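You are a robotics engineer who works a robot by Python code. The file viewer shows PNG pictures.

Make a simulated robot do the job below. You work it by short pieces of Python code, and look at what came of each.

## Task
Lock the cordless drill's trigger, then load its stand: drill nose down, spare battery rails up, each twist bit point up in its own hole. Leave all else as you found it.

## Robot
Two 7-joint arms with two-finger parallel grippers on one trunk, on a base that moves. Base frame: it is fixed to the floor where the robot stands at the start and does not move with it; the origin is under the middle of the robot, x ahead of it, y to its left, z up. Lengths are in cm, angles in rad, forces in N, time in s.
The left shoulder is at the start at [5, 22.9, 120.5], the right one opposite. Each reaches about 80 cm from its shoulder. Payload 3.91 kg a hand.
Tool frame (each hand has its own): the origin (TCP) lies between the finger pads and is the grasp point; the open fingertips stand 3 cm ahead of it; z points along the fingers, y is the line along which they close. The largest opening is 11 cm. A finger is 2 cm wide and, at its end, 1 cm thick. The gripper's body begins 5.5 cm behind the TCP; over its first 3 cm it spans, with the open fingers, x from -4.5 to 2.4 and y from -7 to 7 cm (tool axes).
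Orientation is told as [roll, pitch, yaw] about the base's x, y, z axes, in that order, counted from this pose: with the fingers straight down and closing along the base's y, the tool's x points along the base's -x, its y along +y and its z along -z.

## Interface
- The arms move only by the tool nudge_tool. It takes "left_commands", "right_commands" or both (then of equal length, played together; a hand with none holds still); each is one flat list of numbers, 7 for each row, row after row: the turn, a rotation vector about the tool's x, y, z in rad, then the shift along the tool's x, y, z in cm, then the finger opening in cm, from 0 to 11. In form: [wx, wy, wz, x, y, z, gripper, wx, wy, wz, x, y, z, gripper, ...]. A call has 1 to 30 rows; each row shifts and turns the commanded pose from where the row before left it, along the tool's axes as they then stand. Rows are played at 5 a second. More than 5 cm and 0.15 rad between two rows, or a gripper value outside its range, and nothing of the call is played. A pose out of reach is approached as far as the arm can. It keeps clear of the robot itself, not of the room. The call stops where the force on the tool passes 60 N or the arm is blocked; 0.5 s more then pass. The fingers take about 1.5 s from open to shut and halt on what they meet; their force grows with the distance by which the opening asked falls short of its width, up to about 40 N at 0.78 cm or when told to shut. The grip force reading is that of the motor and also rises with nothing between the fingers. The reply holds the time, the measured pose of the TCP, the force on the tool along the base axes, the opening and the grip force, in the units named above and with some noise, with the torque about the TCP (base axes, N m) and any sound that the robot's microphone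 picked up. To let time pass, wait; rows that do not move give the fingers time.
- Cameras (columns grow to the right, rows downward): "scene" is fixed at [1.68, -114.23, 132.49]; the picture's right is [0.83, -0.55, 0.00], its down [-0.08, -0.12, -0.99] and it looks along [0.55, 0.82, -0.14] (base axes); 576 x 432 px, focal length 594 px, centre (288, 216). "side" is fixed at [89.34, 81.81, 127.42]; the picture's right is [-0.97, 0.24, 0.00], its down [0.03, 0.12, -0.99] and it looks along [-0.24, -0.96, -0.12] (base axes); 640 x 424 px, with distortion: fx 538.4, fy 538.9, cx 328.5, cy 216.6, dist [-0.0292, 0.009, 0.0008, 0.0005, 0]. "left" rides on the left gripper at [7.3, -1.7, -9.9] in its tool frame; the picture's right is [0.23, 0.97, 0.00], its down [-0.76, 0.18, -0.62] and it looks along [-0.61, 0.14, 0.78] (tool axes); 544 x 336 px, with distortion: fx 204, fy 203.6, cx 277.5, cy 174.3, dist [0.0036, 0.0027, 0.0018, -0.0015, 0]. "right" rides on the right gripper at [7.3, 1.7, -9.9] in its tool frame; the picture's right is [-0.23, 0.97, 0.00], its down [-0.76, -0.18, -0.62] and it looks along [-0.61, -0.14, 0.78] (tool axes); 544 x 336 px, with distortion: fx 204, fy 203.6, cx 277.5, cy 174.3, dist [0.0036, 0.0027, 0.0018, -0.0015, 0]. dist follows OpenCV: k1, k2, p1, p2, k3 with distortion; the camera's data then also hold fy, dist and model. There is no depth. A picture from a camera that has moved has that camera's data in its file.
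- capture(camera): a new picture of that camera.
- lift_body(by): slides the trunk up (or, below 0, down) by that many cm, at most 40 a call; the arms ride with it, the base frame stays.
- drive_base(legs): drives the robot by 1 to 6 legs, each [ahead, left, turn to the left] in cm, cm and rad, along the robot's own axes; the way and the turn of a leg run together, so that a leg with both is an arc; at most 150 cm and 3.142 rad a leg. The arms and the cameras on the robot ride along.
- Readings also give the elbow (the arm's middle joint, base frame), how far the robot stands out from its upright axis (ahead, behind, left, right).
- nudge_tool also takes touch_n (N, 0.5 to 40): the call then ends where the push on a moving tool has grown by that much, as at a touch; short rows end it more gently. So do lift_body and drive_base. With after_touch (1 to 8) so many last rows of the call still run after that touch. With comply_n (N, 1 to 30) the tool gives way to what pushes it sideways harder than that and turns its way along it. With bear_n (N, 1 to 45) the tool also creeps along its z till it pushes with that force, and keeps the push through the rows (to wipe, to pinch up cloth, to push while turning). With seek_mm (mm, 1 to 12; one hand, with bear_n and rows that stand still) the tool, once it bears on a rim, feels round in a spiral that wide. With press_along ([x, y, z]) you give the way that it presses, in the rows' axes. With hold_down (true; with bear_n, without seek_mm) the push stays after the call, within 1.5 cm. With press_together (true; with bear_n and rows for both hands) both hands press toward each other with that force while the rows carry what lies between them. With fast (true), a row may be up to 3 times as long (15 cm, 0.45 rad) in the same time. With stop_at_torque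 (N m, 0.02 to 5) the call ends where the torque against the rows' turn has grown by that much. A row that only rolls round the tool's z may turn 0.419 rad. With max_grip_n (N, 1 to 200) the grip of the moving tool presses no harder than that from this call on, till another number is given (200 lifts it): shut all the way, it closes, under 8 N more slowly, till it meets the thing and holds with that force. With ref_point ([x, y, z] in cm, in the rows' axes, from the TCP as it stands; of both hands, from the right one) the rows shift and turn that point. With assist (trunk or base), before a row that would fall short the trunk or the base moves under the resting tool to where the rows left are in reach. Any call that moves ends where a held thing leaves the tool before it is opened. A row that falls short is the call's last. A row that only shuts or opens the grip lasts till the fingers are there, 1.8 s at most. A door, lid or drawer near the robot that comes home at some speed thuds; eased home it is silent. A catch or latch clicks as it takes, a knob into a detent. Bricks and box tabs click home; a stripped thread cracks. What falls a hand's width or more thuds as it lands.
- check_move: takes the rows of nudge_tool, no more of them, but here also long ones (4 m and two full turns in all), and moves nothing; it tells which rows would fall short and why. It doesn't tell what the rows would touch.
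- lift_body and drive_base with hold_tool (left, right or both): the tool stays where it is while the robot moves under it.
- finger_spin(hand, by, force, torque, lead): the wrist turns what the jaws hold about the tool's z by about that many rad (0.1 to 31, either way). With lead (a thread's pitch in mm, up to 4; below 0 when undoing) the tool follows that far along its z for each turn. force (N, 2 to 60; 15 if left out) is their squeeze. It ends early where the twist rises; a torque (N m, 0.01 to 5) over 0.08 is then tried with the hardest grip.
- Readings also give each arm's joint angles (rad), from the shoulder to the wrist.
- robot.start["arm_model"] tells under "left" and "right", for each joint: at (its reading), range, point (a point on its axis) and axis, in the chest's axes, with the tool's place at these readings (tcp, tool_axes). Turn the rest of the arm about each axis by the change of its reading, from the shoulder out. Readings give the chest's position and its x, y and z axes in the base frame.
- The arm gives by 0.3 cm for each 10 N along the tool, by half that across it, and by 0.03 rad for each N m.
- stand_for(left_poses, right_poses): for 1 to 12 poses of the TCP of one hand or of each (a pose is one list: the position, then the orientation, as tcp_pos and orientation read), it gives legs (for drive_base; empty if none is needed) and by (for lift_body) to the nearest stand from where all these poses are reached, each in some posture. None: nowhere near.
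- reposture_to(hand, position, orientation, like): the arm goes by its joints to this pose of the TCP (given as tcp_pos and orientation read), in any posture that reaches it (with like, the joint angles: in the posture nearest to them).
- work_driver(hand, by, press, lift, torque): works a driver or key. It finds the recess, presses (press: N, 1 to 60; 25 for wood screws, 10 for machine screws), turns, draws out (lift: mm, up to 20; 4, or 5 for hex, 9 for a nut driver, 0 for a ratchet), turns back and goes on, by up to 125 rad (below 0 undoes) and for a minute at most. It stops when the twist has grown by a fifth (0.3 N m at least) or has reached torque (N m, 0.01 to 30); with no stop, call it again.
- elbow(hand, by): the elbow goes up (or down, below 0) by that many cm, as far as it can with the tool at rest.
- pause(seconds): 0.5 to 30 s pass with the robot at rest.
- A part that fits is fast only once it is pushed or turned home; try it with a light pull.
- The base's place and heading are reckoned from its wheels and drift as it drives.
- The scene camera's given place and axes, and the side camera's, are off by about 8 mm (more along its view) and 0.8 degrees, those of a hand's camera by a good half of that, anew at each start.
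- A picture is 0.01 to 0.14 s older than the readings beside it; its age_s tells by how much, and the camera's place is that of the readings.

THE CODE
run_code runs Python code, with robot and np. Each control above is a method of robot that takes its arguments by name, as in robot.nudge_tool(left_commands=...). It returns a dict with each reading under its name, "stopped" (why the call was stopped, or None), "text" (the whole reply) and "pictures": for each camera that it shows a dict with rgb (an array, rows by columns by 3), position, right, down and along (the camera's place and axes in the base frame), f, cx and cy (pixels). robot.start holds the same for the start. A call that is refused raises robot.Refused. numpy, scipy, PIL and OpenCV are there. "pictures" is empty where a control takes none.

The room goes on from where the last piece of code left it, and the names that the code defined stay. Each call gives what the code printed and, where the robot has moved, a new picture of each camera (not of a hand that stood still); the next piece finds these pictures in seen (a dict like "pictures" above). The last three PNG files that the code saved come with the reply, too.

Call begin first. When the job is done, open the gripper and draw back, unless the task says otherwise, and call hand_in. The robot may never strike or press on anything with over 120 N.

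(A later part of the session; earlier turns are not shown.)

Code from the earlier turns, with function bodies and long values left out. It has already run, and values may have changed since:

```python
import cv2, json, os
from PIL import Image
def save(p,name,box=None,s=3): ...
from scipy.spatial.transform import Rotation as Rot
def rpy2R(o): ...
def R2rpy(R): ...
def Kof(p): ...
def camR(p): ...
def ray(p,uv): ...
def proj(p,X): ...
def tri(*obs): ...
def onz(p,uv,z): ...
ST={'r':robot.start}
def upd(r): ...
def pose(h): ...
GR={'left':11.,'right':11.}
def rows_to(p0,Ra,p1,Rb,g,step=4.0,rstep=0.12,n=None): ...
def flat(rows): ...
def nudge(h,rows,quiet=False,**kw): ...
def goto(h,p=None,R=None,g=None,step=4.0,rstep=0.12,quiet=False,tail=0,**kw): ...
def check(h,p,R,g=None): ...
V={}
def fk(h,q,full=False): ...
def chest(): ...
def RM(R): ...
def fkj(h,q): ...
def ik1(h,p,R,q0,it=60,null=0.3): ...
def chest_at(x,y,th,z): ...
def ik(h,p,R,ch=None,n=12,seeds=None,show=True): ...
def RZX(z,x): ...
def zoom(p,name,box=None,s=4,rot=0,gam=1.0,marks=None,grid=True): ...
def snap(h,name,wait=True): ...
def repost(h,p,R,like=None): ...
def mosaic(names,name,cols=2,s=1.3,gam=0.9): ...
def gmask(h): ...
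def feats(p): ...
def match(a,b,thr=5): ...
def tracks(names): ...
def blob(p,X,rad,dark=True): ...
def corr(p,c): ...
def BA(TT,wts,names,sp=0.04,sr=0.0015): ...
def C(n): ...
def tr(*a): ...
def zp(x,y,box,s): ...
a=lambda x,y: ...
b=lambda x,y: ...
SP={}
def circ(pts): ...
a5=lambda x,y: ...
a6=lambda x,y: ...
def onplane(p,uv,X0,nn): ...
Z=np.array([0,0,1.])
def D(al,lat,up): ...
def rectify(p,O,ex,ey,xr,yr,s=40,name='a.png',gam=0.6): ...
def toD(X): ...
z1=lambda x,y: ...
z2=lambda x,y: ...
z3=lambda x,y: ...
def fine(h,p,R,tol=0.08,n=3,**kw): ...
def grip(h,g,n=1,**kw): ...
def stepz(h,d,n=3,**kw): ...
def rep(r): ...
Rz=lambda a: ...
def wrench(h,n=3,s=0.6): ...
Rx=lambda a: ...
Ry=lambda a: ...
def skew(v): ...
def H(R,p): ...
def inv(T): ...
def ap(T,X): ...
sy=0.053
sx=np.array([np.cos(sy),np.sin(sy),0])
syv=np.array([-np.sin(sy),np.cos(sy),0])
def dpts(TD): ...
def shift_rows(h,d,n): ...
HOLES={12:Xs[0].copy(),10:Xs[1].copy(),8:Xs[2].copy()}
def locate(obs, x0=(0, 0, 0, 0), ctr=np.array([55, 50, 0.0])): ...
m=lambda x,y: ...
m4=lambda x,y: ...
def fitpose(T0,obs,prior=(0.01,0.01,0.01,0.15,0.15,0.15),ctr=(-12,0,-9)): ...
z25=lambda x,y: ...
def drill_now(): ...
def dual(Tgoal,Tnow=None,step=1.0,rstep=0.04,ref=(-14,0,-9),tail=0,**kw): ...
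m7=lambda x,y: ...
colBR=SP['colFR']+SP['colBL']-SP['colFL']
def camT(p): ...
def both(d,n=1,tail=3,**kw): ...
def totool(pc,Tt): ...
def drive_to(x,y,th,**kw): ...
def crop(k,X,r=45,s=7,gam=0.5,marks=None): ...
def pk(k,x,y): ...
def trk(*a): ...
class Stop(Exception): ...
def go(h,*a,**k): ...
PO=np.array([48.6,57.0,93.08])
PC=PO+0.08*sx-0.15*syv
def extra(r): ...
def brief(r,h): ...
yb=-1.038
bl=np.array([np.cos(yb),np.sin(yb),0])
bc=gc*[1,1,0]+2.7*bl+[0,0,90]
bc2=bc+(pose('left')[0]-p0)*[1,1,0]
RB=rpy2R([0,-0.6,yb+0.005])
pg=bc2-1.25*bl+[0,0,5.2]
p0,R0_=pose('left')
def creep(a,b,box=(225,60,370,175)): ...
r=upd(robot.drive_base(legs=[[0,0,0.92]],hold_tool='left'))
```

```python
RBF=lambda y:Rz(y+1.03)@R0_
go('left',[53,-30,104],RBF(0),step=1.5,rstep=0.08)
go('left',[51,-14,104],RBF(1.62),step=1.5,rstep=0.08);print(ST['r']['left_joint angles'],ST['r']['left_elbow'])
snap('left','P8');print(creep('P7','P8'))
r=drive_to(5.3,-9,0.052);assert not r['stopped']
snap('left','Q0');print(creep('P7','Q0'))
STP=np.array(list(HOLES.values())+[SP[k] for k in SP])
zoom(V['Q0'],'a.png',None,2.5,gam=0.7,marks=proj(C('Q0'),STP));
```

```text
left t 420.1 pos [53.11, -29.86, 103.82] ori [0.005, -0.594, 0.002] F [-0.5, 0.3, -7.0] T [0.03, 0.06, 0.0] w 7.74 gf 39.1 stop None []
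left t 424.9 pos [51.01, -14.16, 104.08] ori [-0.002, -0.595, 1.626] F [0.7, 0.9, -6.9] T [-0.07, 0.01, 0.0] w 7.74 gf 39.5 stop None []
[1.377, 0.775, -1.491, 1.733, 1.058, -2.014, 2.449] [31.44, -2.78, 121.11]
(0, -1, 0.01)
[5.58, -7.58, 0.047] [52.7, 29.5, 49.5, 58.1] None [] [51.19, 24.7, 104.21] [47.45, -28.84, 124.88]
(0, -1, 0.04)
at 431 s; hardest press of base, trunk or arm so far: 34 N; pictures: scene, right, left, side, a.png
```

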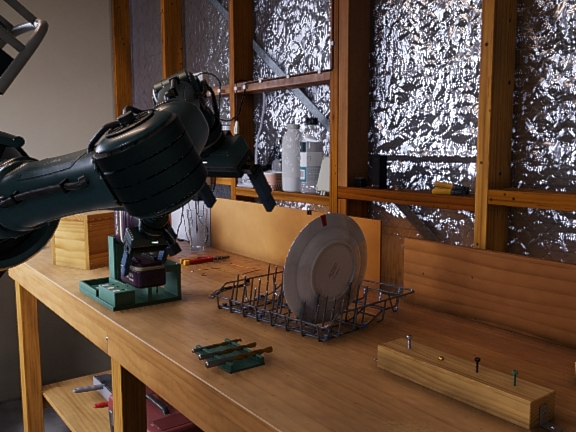

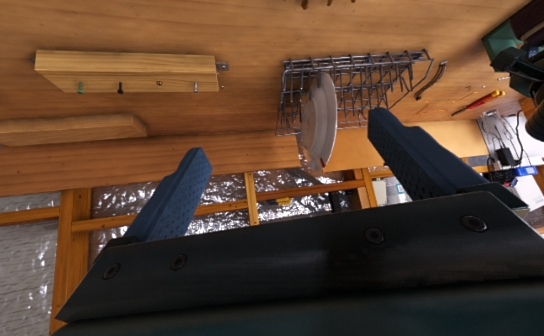

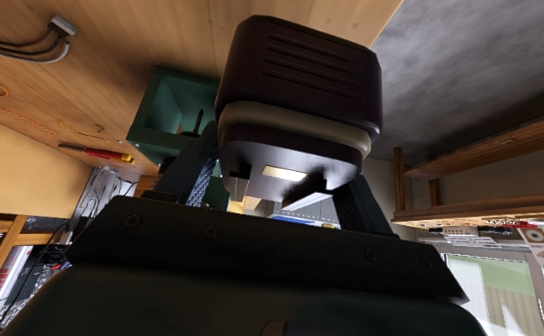

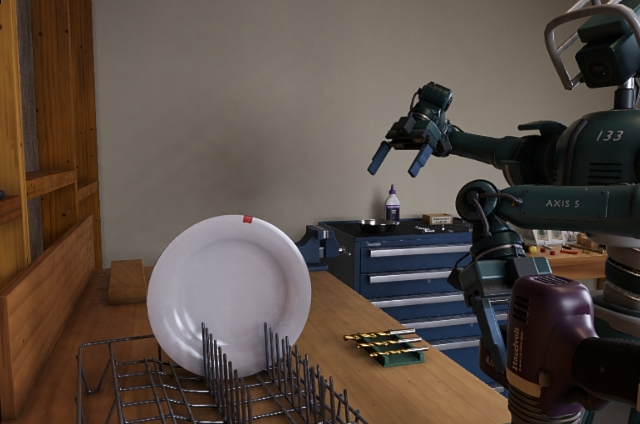

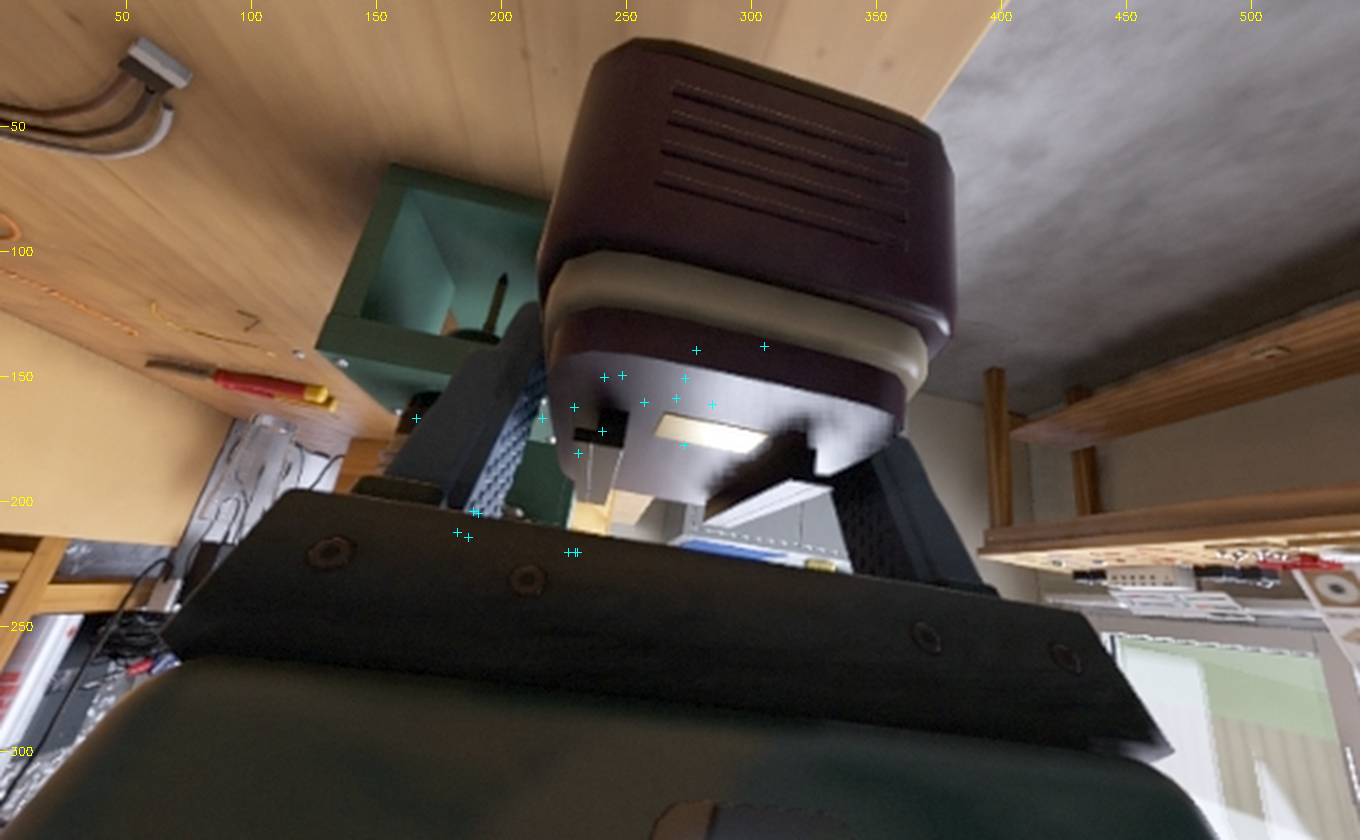

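```python
go('left',[47,34,108],RBF(0.25),step=1.5,rstep=0.08);snap('left','Q1');print(ST['r']['left_joint angles'])
zoom(V['Q1'],'a.png',(340,0,544,230),5,gam=0.7,marks=proj(C('Q1'),STP));
```

```text
left t 434.8 pos [46.85, 34.11, 108.01] ori [0.003, -0.597, 0.255] F [-0.2, 0.3, -6.1] T [-0.01, 0.04, -0.02] w 7.74 gf 38.9 stop None []
[1.529, 1.552, -1.6, 2.189, 1.045, -1.14, 0.967]
at 436 s; hardest press of base, trunk or arm so far: 34 N; pictures: scene, left, side, a.png
```

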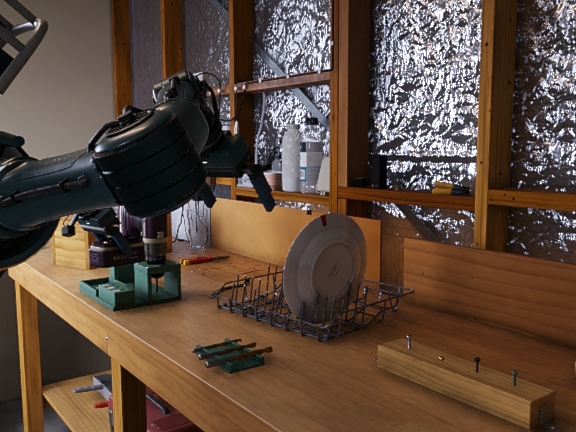

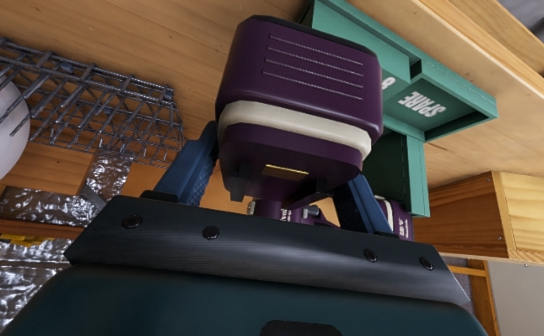

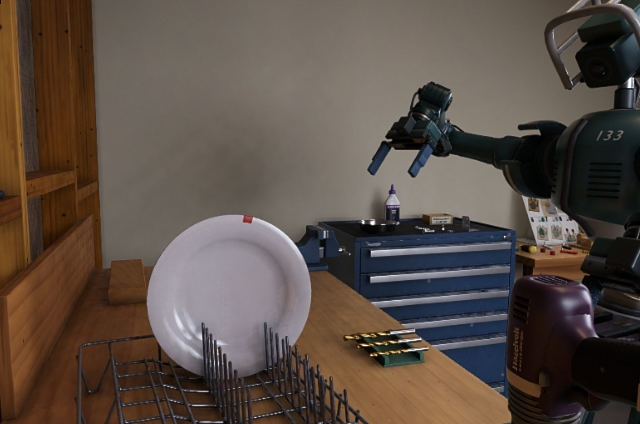

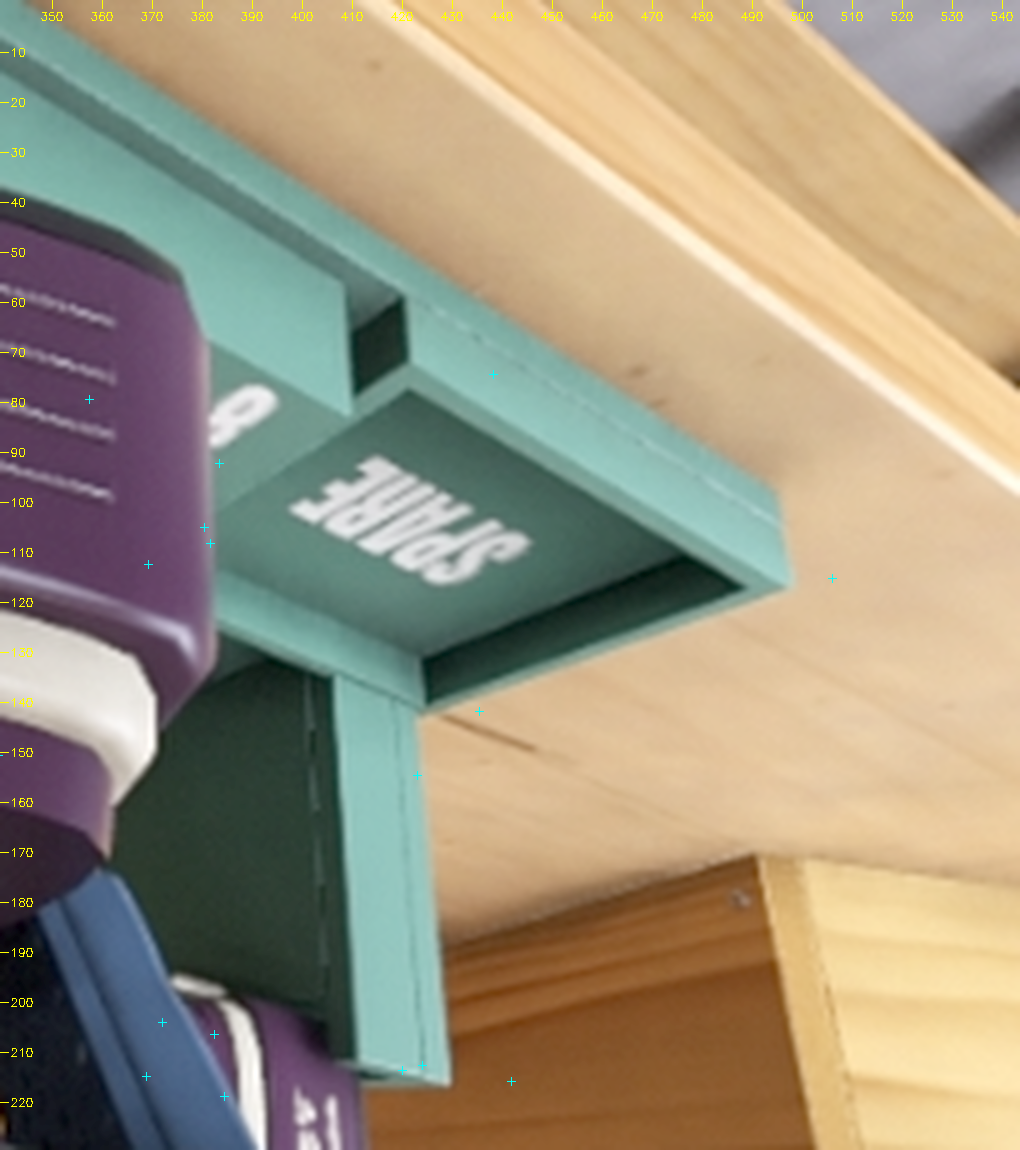

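```python
q1=lambda x,y:zp(x,y,(340,0),5)
SP['blkFL']=SP['blkFR']+((SP['blkBL']-SP['blkFR'])@syv)*syv;SP['colBR']=colBR
for k,(a_,b_) in dict(iFR=(-4.0,-6.75),iFL=(-4.0,6.45),iBR=(4.15,-6.75),iBL=(4.15,6.45),oFR=(-4.6,-7.38),oFL=(-4.6,7.1),oBR=(4.75,-7.38),oBL=(4.75,7.1)).items():SP[k]=PO+a_*sx+b_*syv
p=C('Q1')
obs=[(p,SP['iFR'],q1(408,391)),(p,SP['iFL'],q1(741,592)),(p,SP['oFL'],q1(790,587)),(p,SP['twFR'],q1(358,1060)),(p,SP['twFL'],q1(450,1086)),(p,SP['blkFL'],q1(351,415)),(p,SP['oBL'],q1(426,714)),(C('Q0'),SP['colBR'],z25(317,348))]
W=locate(obs,x0=(1,0,0,0))
# battery frame in the left camera, from the moment of the grip
print(V['P6']['tp'],ap(camT(C('P6')),[0,0,0]))
b7=lambda x,y:zp(x,y,(140,40),3.5)
gg=np.array([onz(C('P6'),b7(*u),95.66) for u in((441,435),(589,466),(559,496),(424,470))]);print(gg,gg.mean(0))
rr=np.array([onz(C('P6'),b7(*u),96.27) for u in((316,563),(530,597),(313,476),(678,544))]);print(rr)
```

```text
drift [1.18, -0.842, -0.005, 0.015] res [0.3, -0.2, 1.2, -0.3, 0.4, 0.2, 0.1, 0.4, -0.4, -1.6, -0.2, 1.5, -1.7, 0.8, -0.1, -1.7, 0.1]
[100.13 -40.83  95.1 ] [ 92.42 -31.43  99.19]
[[ 98.21 -39.37  95.66]
 [100.23 -38.26  95.66]
 [101.26 -39.79  95.66]
 [ 99.16 -41.01  95.66]] [ 99.72 -39.61  95.66]
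[[102.01 -49.43  96.27]
 [107.19 -46.12  96.27]
 [ 97.37 -41.39  96.27]
 [102.74 -38.3   96.27]]
at 436 s; hardest press of base, trunk or arm so far: 34 N; pictures: none, as the robot has not moved
```

```python
print('rear',(onz(C('P6'),(300,104),94.1)-V['P6']['tp'])@bl,(onz(C('P6'),(315,30.5),90.05)-V['P6']['tp'])@bl)
go('left',[45,42,108],RBF(1.0),step=1.5,rstep=0.08)
go('left',[43,50,106],RBF(1.62),step=1.5,rstep=0.08);snap('left','Q2');print(ST['r']['left_joint angles'])
STP=np.array(list(HOLES.values())+[SP[k] for k in SP])
zoom(V['Q2'],'a.png',(0,0,260,230),5,gam=0.6,marks=proj(C('Q2'),ap(W,STP)));
```

```text
rear -5.446011077510558 -5.4394331791697255
left t 438.2 pos [45.06, 41.84, 108.05] ori [0.007, -0.59, 0.997] F [0.1, 0.4, -6.5] T [-0.04, 0.03, -0.01] w 7.74 gf 39.1 stop None []
left t 441.1 pos [43.22, 50.14, 105.76] ori [0.001, -0.595, 1.615] F [0.2, 0.5, -5.7] T [-0.07, -0.01, 0.0] w 7.74 gf 39.4 stop None []
[1.433, 1.419, -1.559, 1.752, 0.967, -1.656, 1.913]
at 442 s; hardest press of base, trunk or arm so far: 34 N; pictures: scene, left, side, a.png
```

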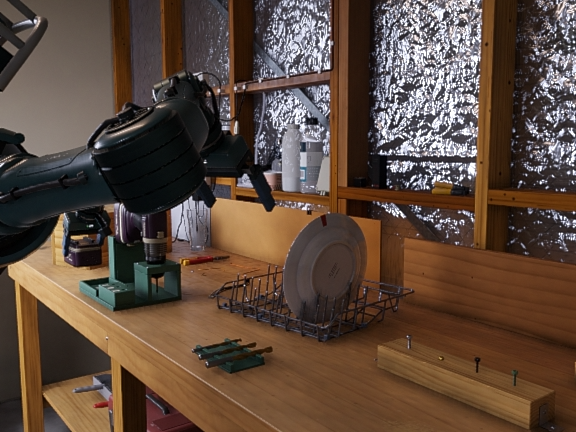

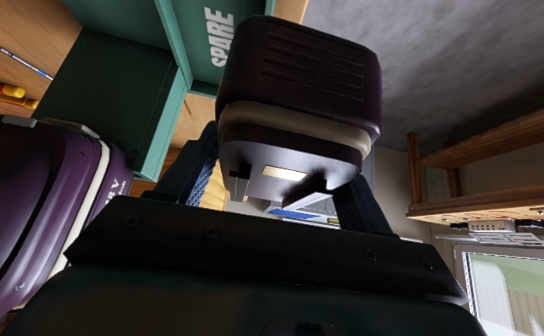

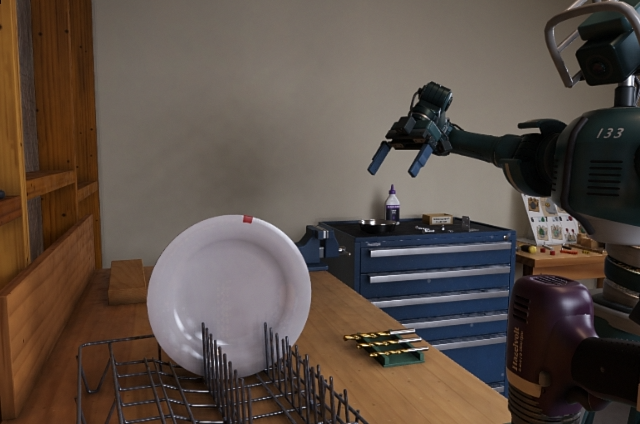

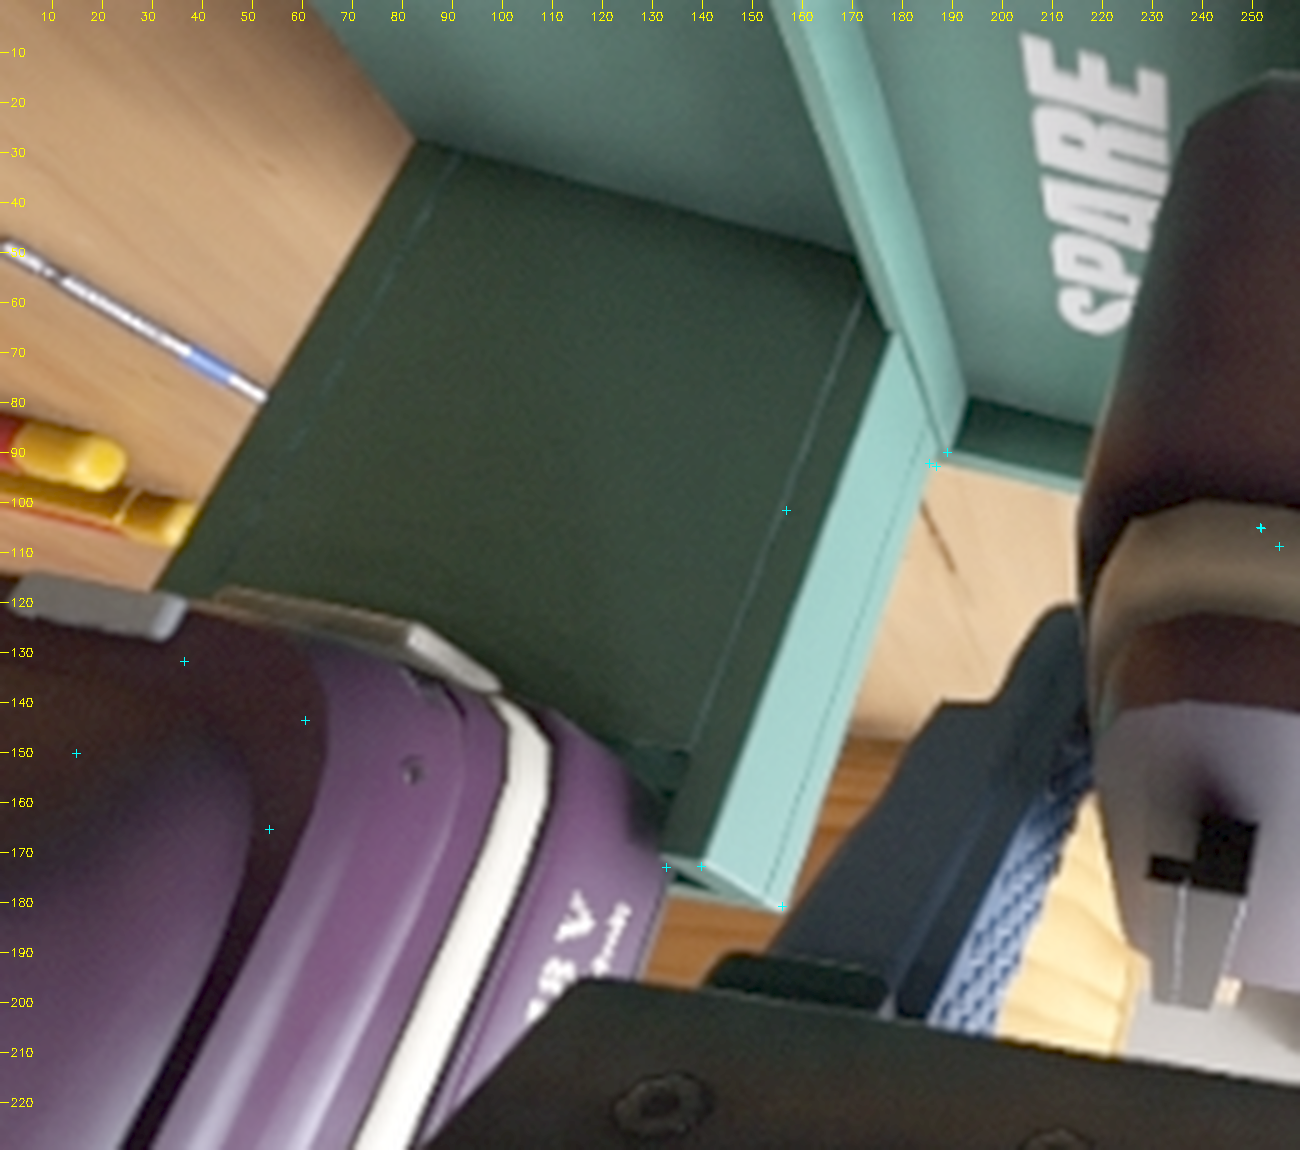

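```python
q2=lambda x,y:zp(x,y,(0,0),5)
SP['E1']=tr('LC5',zp(650,373,(150,0),5),'LC4',zp(816,239,(150,0),5),'LC0',zp(706,172,(220,0),5))
SP['E2']=tr('LC5',zp(684,452,(150,0),5),'LC4',zp(791,321,(150,0),5),'LC0',zp(708,270,(220,0),5))
p2=C('Q2')
obs2=obs+[(p2,SP['iBL'],q2(951,453)),(p2,SP['oBL'],q2(935,464)),(p2,SP['twFR'],q2(704,861)),(p2,SP['twFL'],q2(783,910)),(p2,SP['E2'],q2(1021,32)),(p2,SP['E1'],q2(1165,68)),(p,SP['E1'],q1(366,455)),(p,SP['E2'],q1(288,510))]
W=locate(obs2,x0=(1.2,-0.8,0,0))
MT={}
for h in('left','right'):
    L=[inv(H(V[k]['tR'],V[k]['tp']))@camT(V[k]) for k in V if V[k].get('hand')==h and 'tp' in V[k]]
    MT[h]=H(Rot.from_matrix([T[:3,:3] for T in L]).mean().as_matrix(),np.median([T[:3,3] for T in L],0));print(h,MT[h][:3,3],np.std([T[:3,3] for T in L],0))
def toolT(k):return camT(V[k])@inv(MT[V[k]['hand']])
T6=toolT('P6');hl=T6[:3,2]*[1,1,0];hl/=np.linalg.norm(hl);ht=np.cross(Z,hl)
rear=onz(C('P6'),(300,104),94.1);print('rear',(rear-T6[:3,3])@hl,T6[:3,3])
ends=[onplane(C('P6'),b7(*u),rear,hl) for u in((428,114),(781,212),(438,70),(780,170),(447,29),(779,130))];print([(np.round((e-T6[:3,3])@ht,2),np.round(e[2],2)) for e in ends])
rl=[onplane(C('P6'),b7(*u),rear+3.45*hl,hl) for u in((313,476),(678,544))];print([(np.round((e-T6[:3,3])@ht,2),np.round(e[2],2)) for e in rl])
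rl=[onplane(C('P6'),b7(*u),rear+11.5*hl,hl) for u in((316,563),(530,597))];print([(np.round((e-T6[:3,3])@ht,2),np.round(e[2],2)) for e in rl])
```

```text
[47.7  53.53 91.24] [[0.0, -0.2], [0.1, -0.2], [-0.1, 0.4]]
[50.17 53.72 91.28] [[0.0, 0.0], [-0.1, 0.1], [0.0, -0.1]]
drift [1.071, -1.063, -0.004, 0.097] res [0.0, -1.2, 1.7, -0.8, 1.0, -0.4, 0.1, 0.6, -0.3, -1.4, -0.6, 0.6, -1.6, 0.5, -0.3, -1.6, -0.2, -0.5, -0.7, -0.5, -0.4, 1.5, 0.1, -0.4, -0.1, 0.5, -0.4, 0.9, 1.5, -0.3, -0.0, -0.5, 0.6]
left [ 7.32 -1.69 -9.93] [0.07 0.1  0.07]
right [ 7.37  1.73 -9.83] [0.08 0.08 0.09]
rear -5.3606781417947005 [100.1  -40.75  95.2 ]
[(np.float64(-1.88), np.float64(93.07)), (np.float64(2.47), np.float64(93.17)), (np.float64(-1.87), np.float64(92.43)), (np.float64(2.45), np.float64(92.55)), (np.float64(-1.85), np.float64(91.8)), (np.float64(2.43), np.float64(91.94))]
[(np.float64(-2.58), np.float64(96.54)), (np.float64(2.97), np.float64(96.58))]
[(np.float64(-2.76), np.float64(96.6)), (np.float64(2.73), np.float64(96.58))]
at 442 s; hardest press of base, trunk or arm so far: 34 N; pictures: none, as the robot has not moved
```

```python
hd=np.arctan2(hl[1],hl[0]);TB6=H(Rz(hd-0.02),T6[:3,3]*[1,1,0]+0.87*hl+0.12*ht+[0,0,90.03]);TTB=inv(T6)@TB6
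TPK=W@H(Rz(sy+np.pi/2),[PC[0],PC[1],91.27]);Tt=TPK@inv(TTB);print(Tt[:3,3],R2rpy(Tt[:3,:3]))
def servo(h,T,name,tol=0.07,n=4,**kw):
    for i in range(n+1):
        snap(h,name);Tc=toolT(name);d=T[:3,3]-Tc[:3,3];dR=T[:3,:3]@Tc[:3,:3].T;a_=np.linalg.norm(Rot.from_matrix(dR).as_rotvec())
        if (np.linalg.norm(d)<tol and a_<0.007) or i==n:break
        p_,R_=pose(h);go(h,p_+d*(1 if i==0 else 0.8),dR@R_,quiet=True,step=1.0,rstep=0.05,**kw)
    print('servo err',-d,round(a_,4),'F',ST['r'][h+'_ft_force'])
go('left',Tt[:3,3]+[-3,-0.5,7],Tt[:3,:3],step=1.2,touch_n=5)
go('left',Tt[:3,3]+[-1.5,0,3],Tt[:3,:3],step=1,touch_n=4)
servo('left',H(Tt[:3,:3],Tt[:3,3]+[0,0,2.6]),'Q3',touch_n=4)
zoom(V['Q3'],'a.png',(100,0,440,230),4,gam=0.55,marks=proj(C('Q3'),ap(W,STP)));
zoom(snap('scene','sc'),'b.png',(70,200,190,320),8,gam=0.65);
```

```text
[49.97 54.96 96.54] [ 0.01 -0.6   1.63]
left t 444.7 pos [46.98, 54.26, 103.62] ori [0.003, -0.598, 1.633] F [0.4, -0.2, -6.3] T [-0.08, -0.03, -0.01] w 7.74 gf 39.6 stop None []
left t 447.0 pos [48.5, 55.1, 99.6] ori [0.002, -0.598, 1.633] F [-0.4, 0.3, -7.1] T [-0.03, 0.0, -0.01] w 7.74 gf 40.0 stop None []
servo err [-0.    0.07 -0.09] 0.0104 F [-0.9, -0.2, -6.1]
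at 454 s; hardest press of base, trunk or arm so far: 34 N; pictures: scene, left, side, a.png, b.png
```

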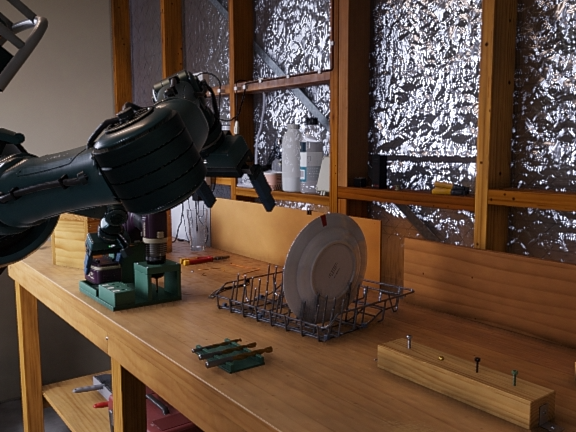

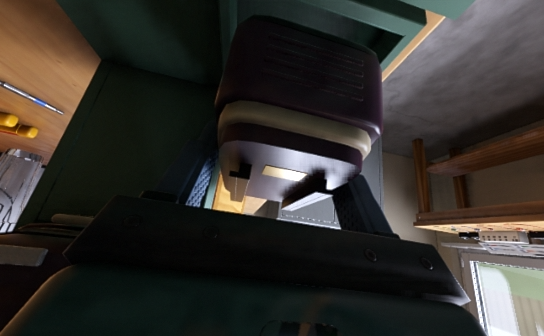

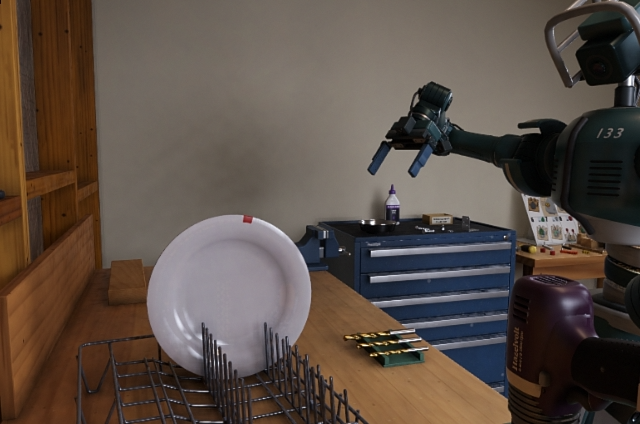

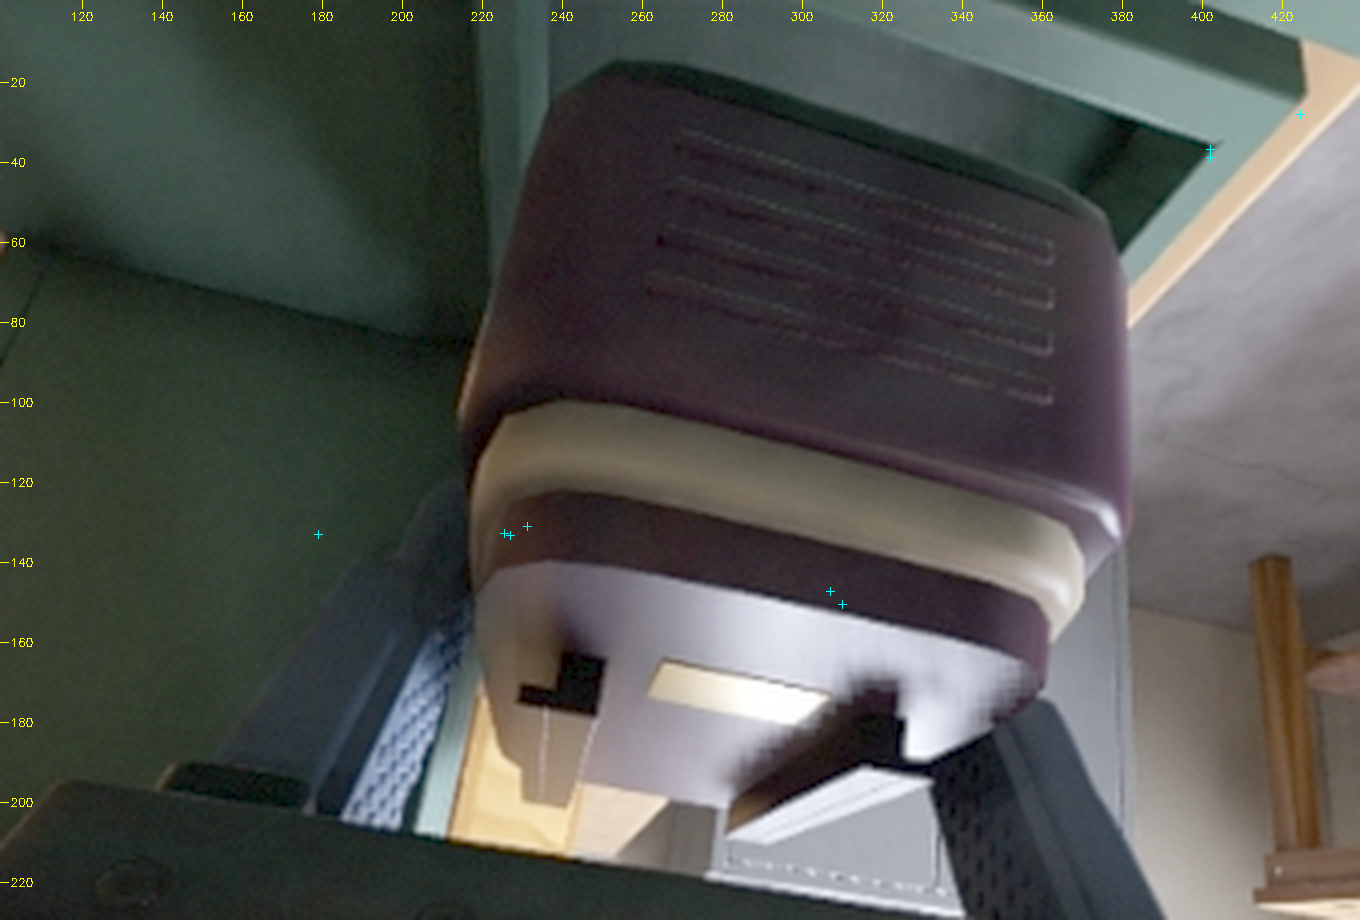

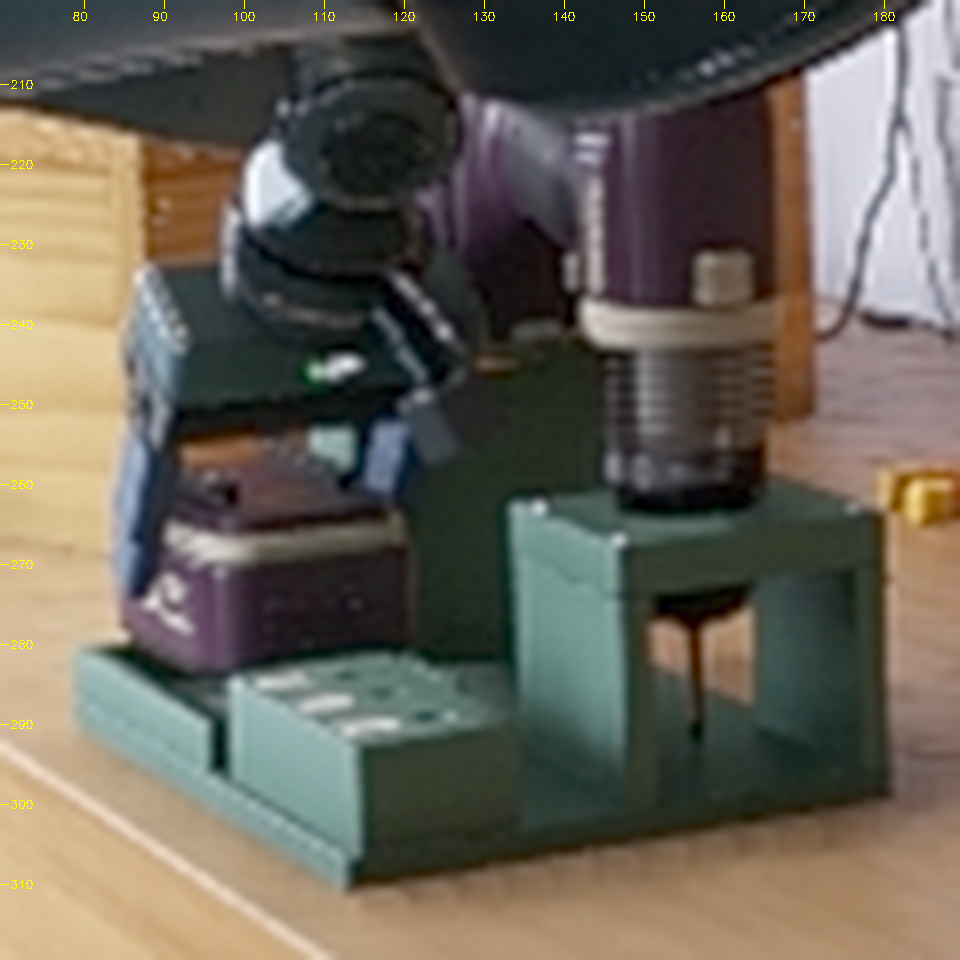

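```python
q3=lambda x,y:zp(x,y,(100,0),4);TBn=toolT('Q3')@TTB;iB=inv(TBn);print('batt in pocket frame',ap(inv(TPK),TBn[:3,3]),Rot.from_matrix((inv(TPK)@TBn)[:3,:3]).as_rotvec().round(3).tolist())
for nm,u in(('iFR',(1222,143)),('front in',(1121,254)),('front out',(1131,325)),('oFR',(1308,96)),('end in',(830,2)),('back in',(521,2)),('back in2',(519,135)),('back out',(477,2)),('back out2',(492,280))):
    print(nm,ap(iB,onz(C('Q3'),q3(*u),93.17)))
```

```text
batt in pocket frame [0.02 0.03 2.51] [0.005, 0.009, -0.001]
iFR [-6.72  4.12 -0.78]
front in [-5.04  4.07 -0.77]
front out [-4.    5.03 -0.76]
oFR [-7.43  4.56 -0.79]
end in [-6.79 -0.82 -0.76]
back in [-5.8  -4.13 -0.73]
back in2 [-4.17 -4.17 -0.72]
back out [-5.65 -4.62 -0.73]
back out2 [-1.49 -4.64 -0.69]
at 454 s; hardest press of base, trunk or arm so far: 34 N; pictures: none, as the robot has not moved
```

```python
def mv(h,d,n=1,tail=3,**kw):
    r=nudge(h,shift_rows(h,d,n)+[[0]*6+[GR[h]]]*tail,**kw);return r
mv('left',[0,-0.15,-0.3])
for dz in(0.6,0.6,0.5,0.3,0.25,0.2,0.2,0.2):
    r=mv('left',[0,0,-dz],2,touch_n=5)
    if r['stopped'] or r['left_ft_force'][2]>-2:break
snap('left','Q4');TBn=toolT('Q4')@TTB;print('batt in pocket frame',ap(inv(TPK),TBn[:3,3]),creep('Q3','Q4'))
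zoom(V['Q4'],'a.png',(100,0,440,230),4,gam=0.55);
zoom(snap('scene','sc'),'b.png',(70,200,190,320),8,gam=0.65);
```

```text
left t 454.9 pos [50.0, 55.02, 98.85] ori [0.011, -0.589, 1.627] F [0.8, 0.3, -6.0] T [-0.02, -0.02, -0.01] w 7.74 gf 39.6 stop None []
left t 456.1 pos [49.86, 54.82, 98.03] ori [0.011, -0.589, 1.627] F [-1.0, -0.1, -5.7] T [-0.02, -0.03, 0.0] w 7.74 gf 39.3 stop None []
left t 457.3 pos [49.9, 54.9, 97.44] ori [0.011, -0.59, 1.627] F [1.1, 3.1, -6.1] T [0.03, -0.01, -0.01] w 7.74 gf 39.5 stop None []
left t 458.8 pos [49.94, 54.83, 97.04] ori [0.009, -0.59, 1.628] F [0.0, 2.8, -5.1] T [0.04, -0.02, -0.01] w 7.74 gf 39.1 stop None []
left t 460.1 pos [49.82, 54.77, 96.85] ori [0.011, -0.59, 1.627] F [-0.1, 2.3, -5.8] T [0.01, 0.02, 0.0] w 7.74 gf 38.9 stop None []
left t 461.3 pos [50.06, 54.81, 96.58] ori [0.013, -0.595, 1.624] F [-1.5, 3.0, -5.5] T [0.09, 0.01, -0.03] w 7.74 gf 39.9 stop None []
left t 462.9 pos [50.02, 54.8, 96.54] ori [0.005, -0.597, 1.634] F [-0.2, 3.4, -0.8] T [0.14, -0.14, 0.0] w 7.74 gf 39.9 stop None []
batt in pocket frame [-0.09 -0.09  0.  ] (0, 0, 1.0)
at 464 s; hardest press of base, trunk or arm so far: 34 N; pictures: scene, left, side, a.png, b.png
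```

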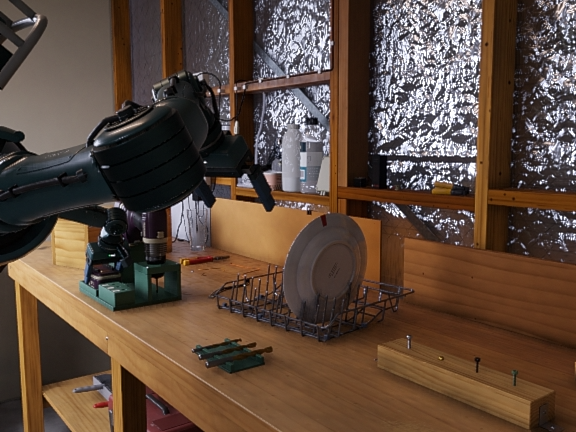

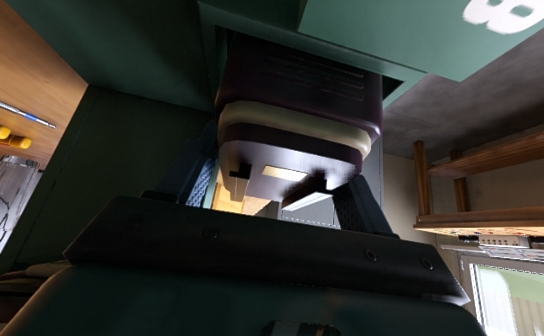

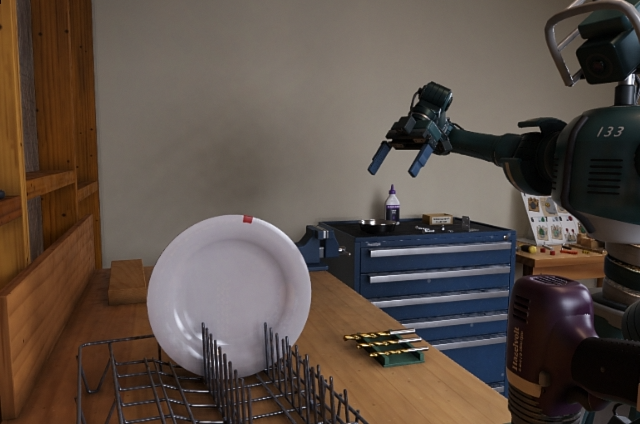

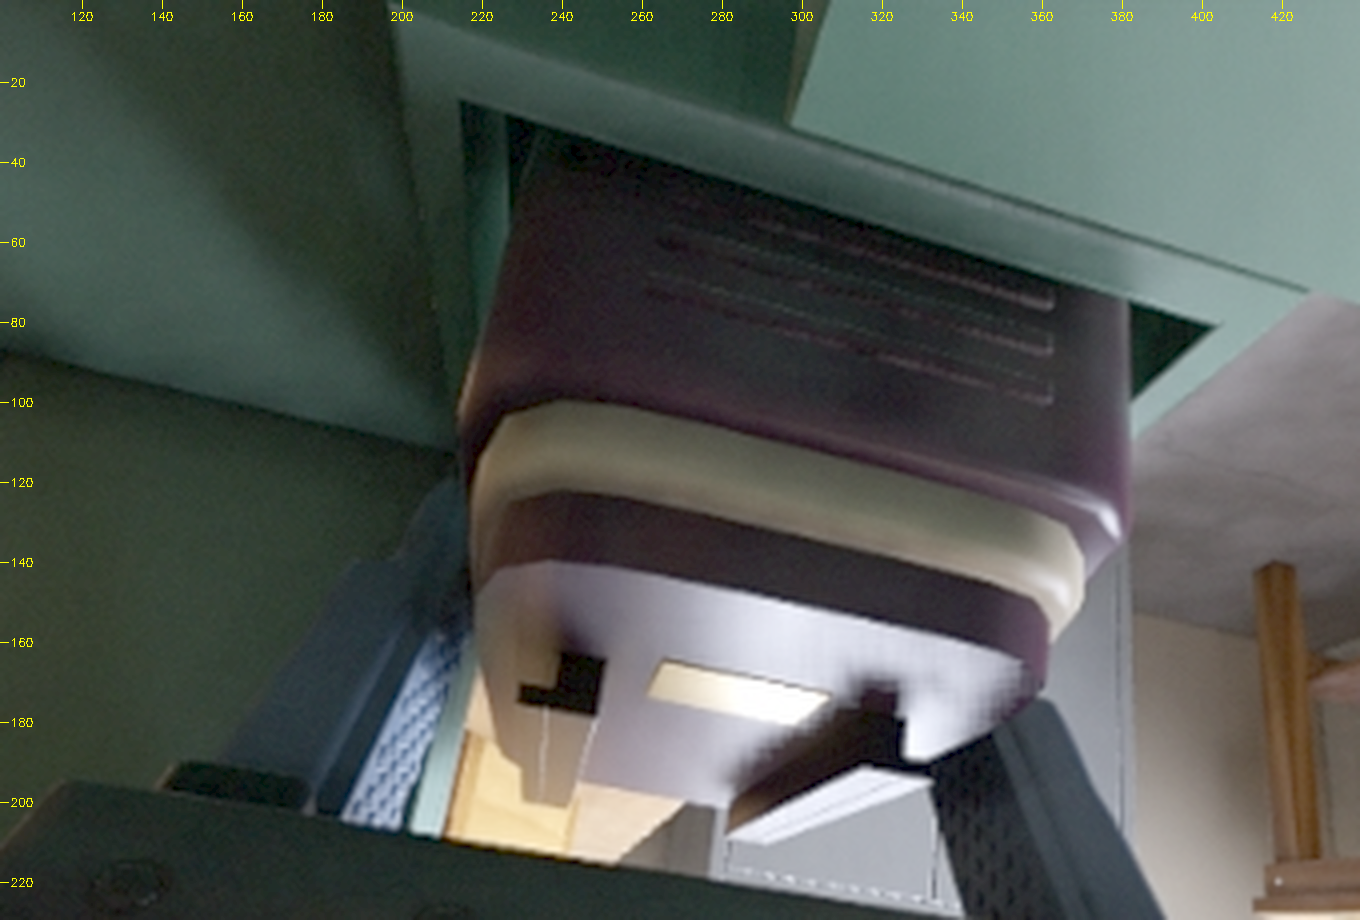

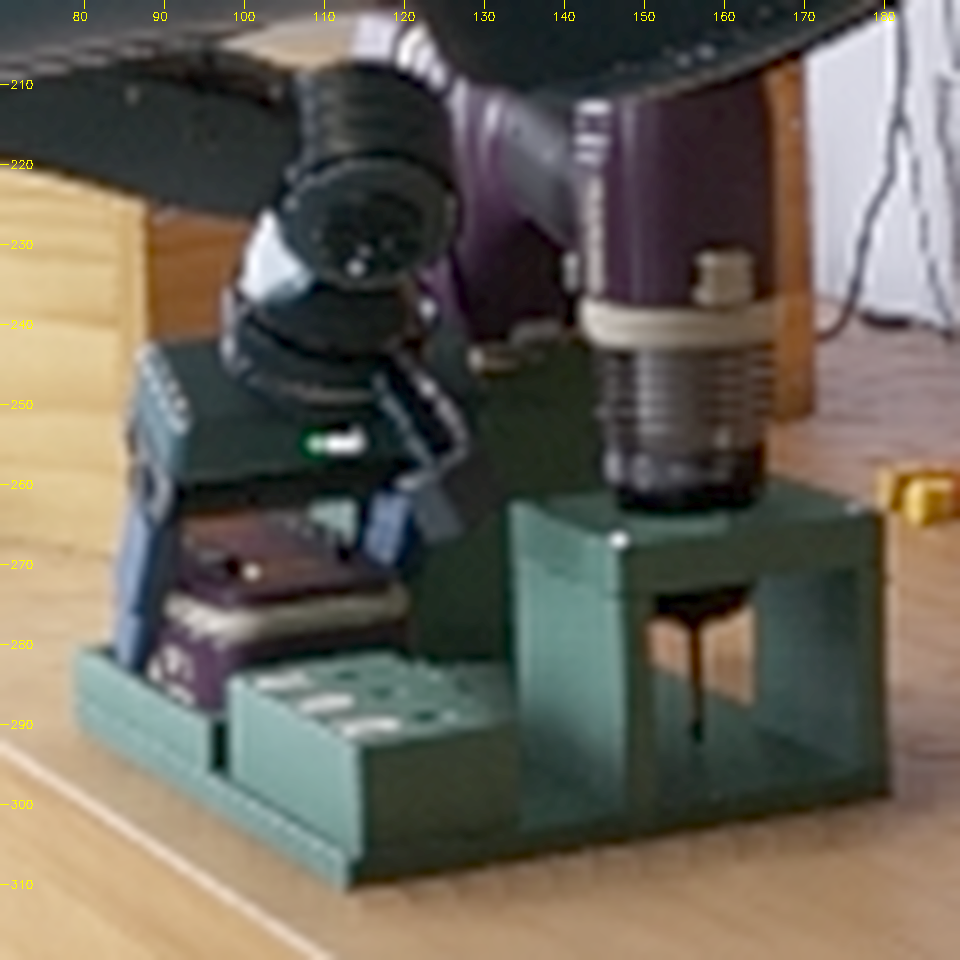

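```python
grip('left',8.7,n=3)
p_,R_=pose('left');go('left',p_-2.5*R_[:,2],R_,step=0.8,touch_n=4);go('left',p_-5.5*R_[:,2]+[-0.4,0,0],R_,step=1,touch_n=4)
go('left',p_+[-7,-4,9],R_,step=1.5,touch_n=4)
go('left',[42,46,108],[0,-0.45,0.5],g=11,step=2,rstep=0.1);snap('left','Q5')
zoom(V['Q5'],'a.png',(120,0,460,230),4,gam=0.65,marks=proj(C('Q5'),ap(W,STP)));
```

```text
left t 465.8 pos [49.92, 54.93, 96.62] ori [0.01, -0.591, 1.628] F [0.0, 0.2, 0.5] T [-0.01, 0.01, -0.02] w 8.76 gf 0.1 stop None []
left t 467.4 pos [50.01, 53.4, 98.24] ori [0.008, -0.591, 1.628] F [-0.5, 0.6, 0.2] T [0.01, -0.02, 0.01] w 8.76 gf 0.1 stop None []
left t 469.1 pos [49.79, 51.9, 101.49] ori [0.006, -0.591, 1.631] F [-0.4, 0.7, 0.6] T [0.0, 0.03, -0.03] w 8.76 gf 0.1 stop None []
left t 472.8 pos [42.71, 50.77, 105.39] ori [0.015, -0.597, 1.624] F [0.1, -0.4, -1.0] T [0.03, -0.01, 0.0] w 8.76 gf 0.0 stop None []
left t 475.7 pos [42.15, 46.27, 108.46] ori [-0.001, -0.445, 0.499] F [-0.5, -0.6, -0.3] T [0.04, 0.0, 0.01] w 11.0 gf 0.1 stop None []
at 476 s; hardest press of base, trunk or arm so far: 34 N; pictures: scene, left, side, a.png
```

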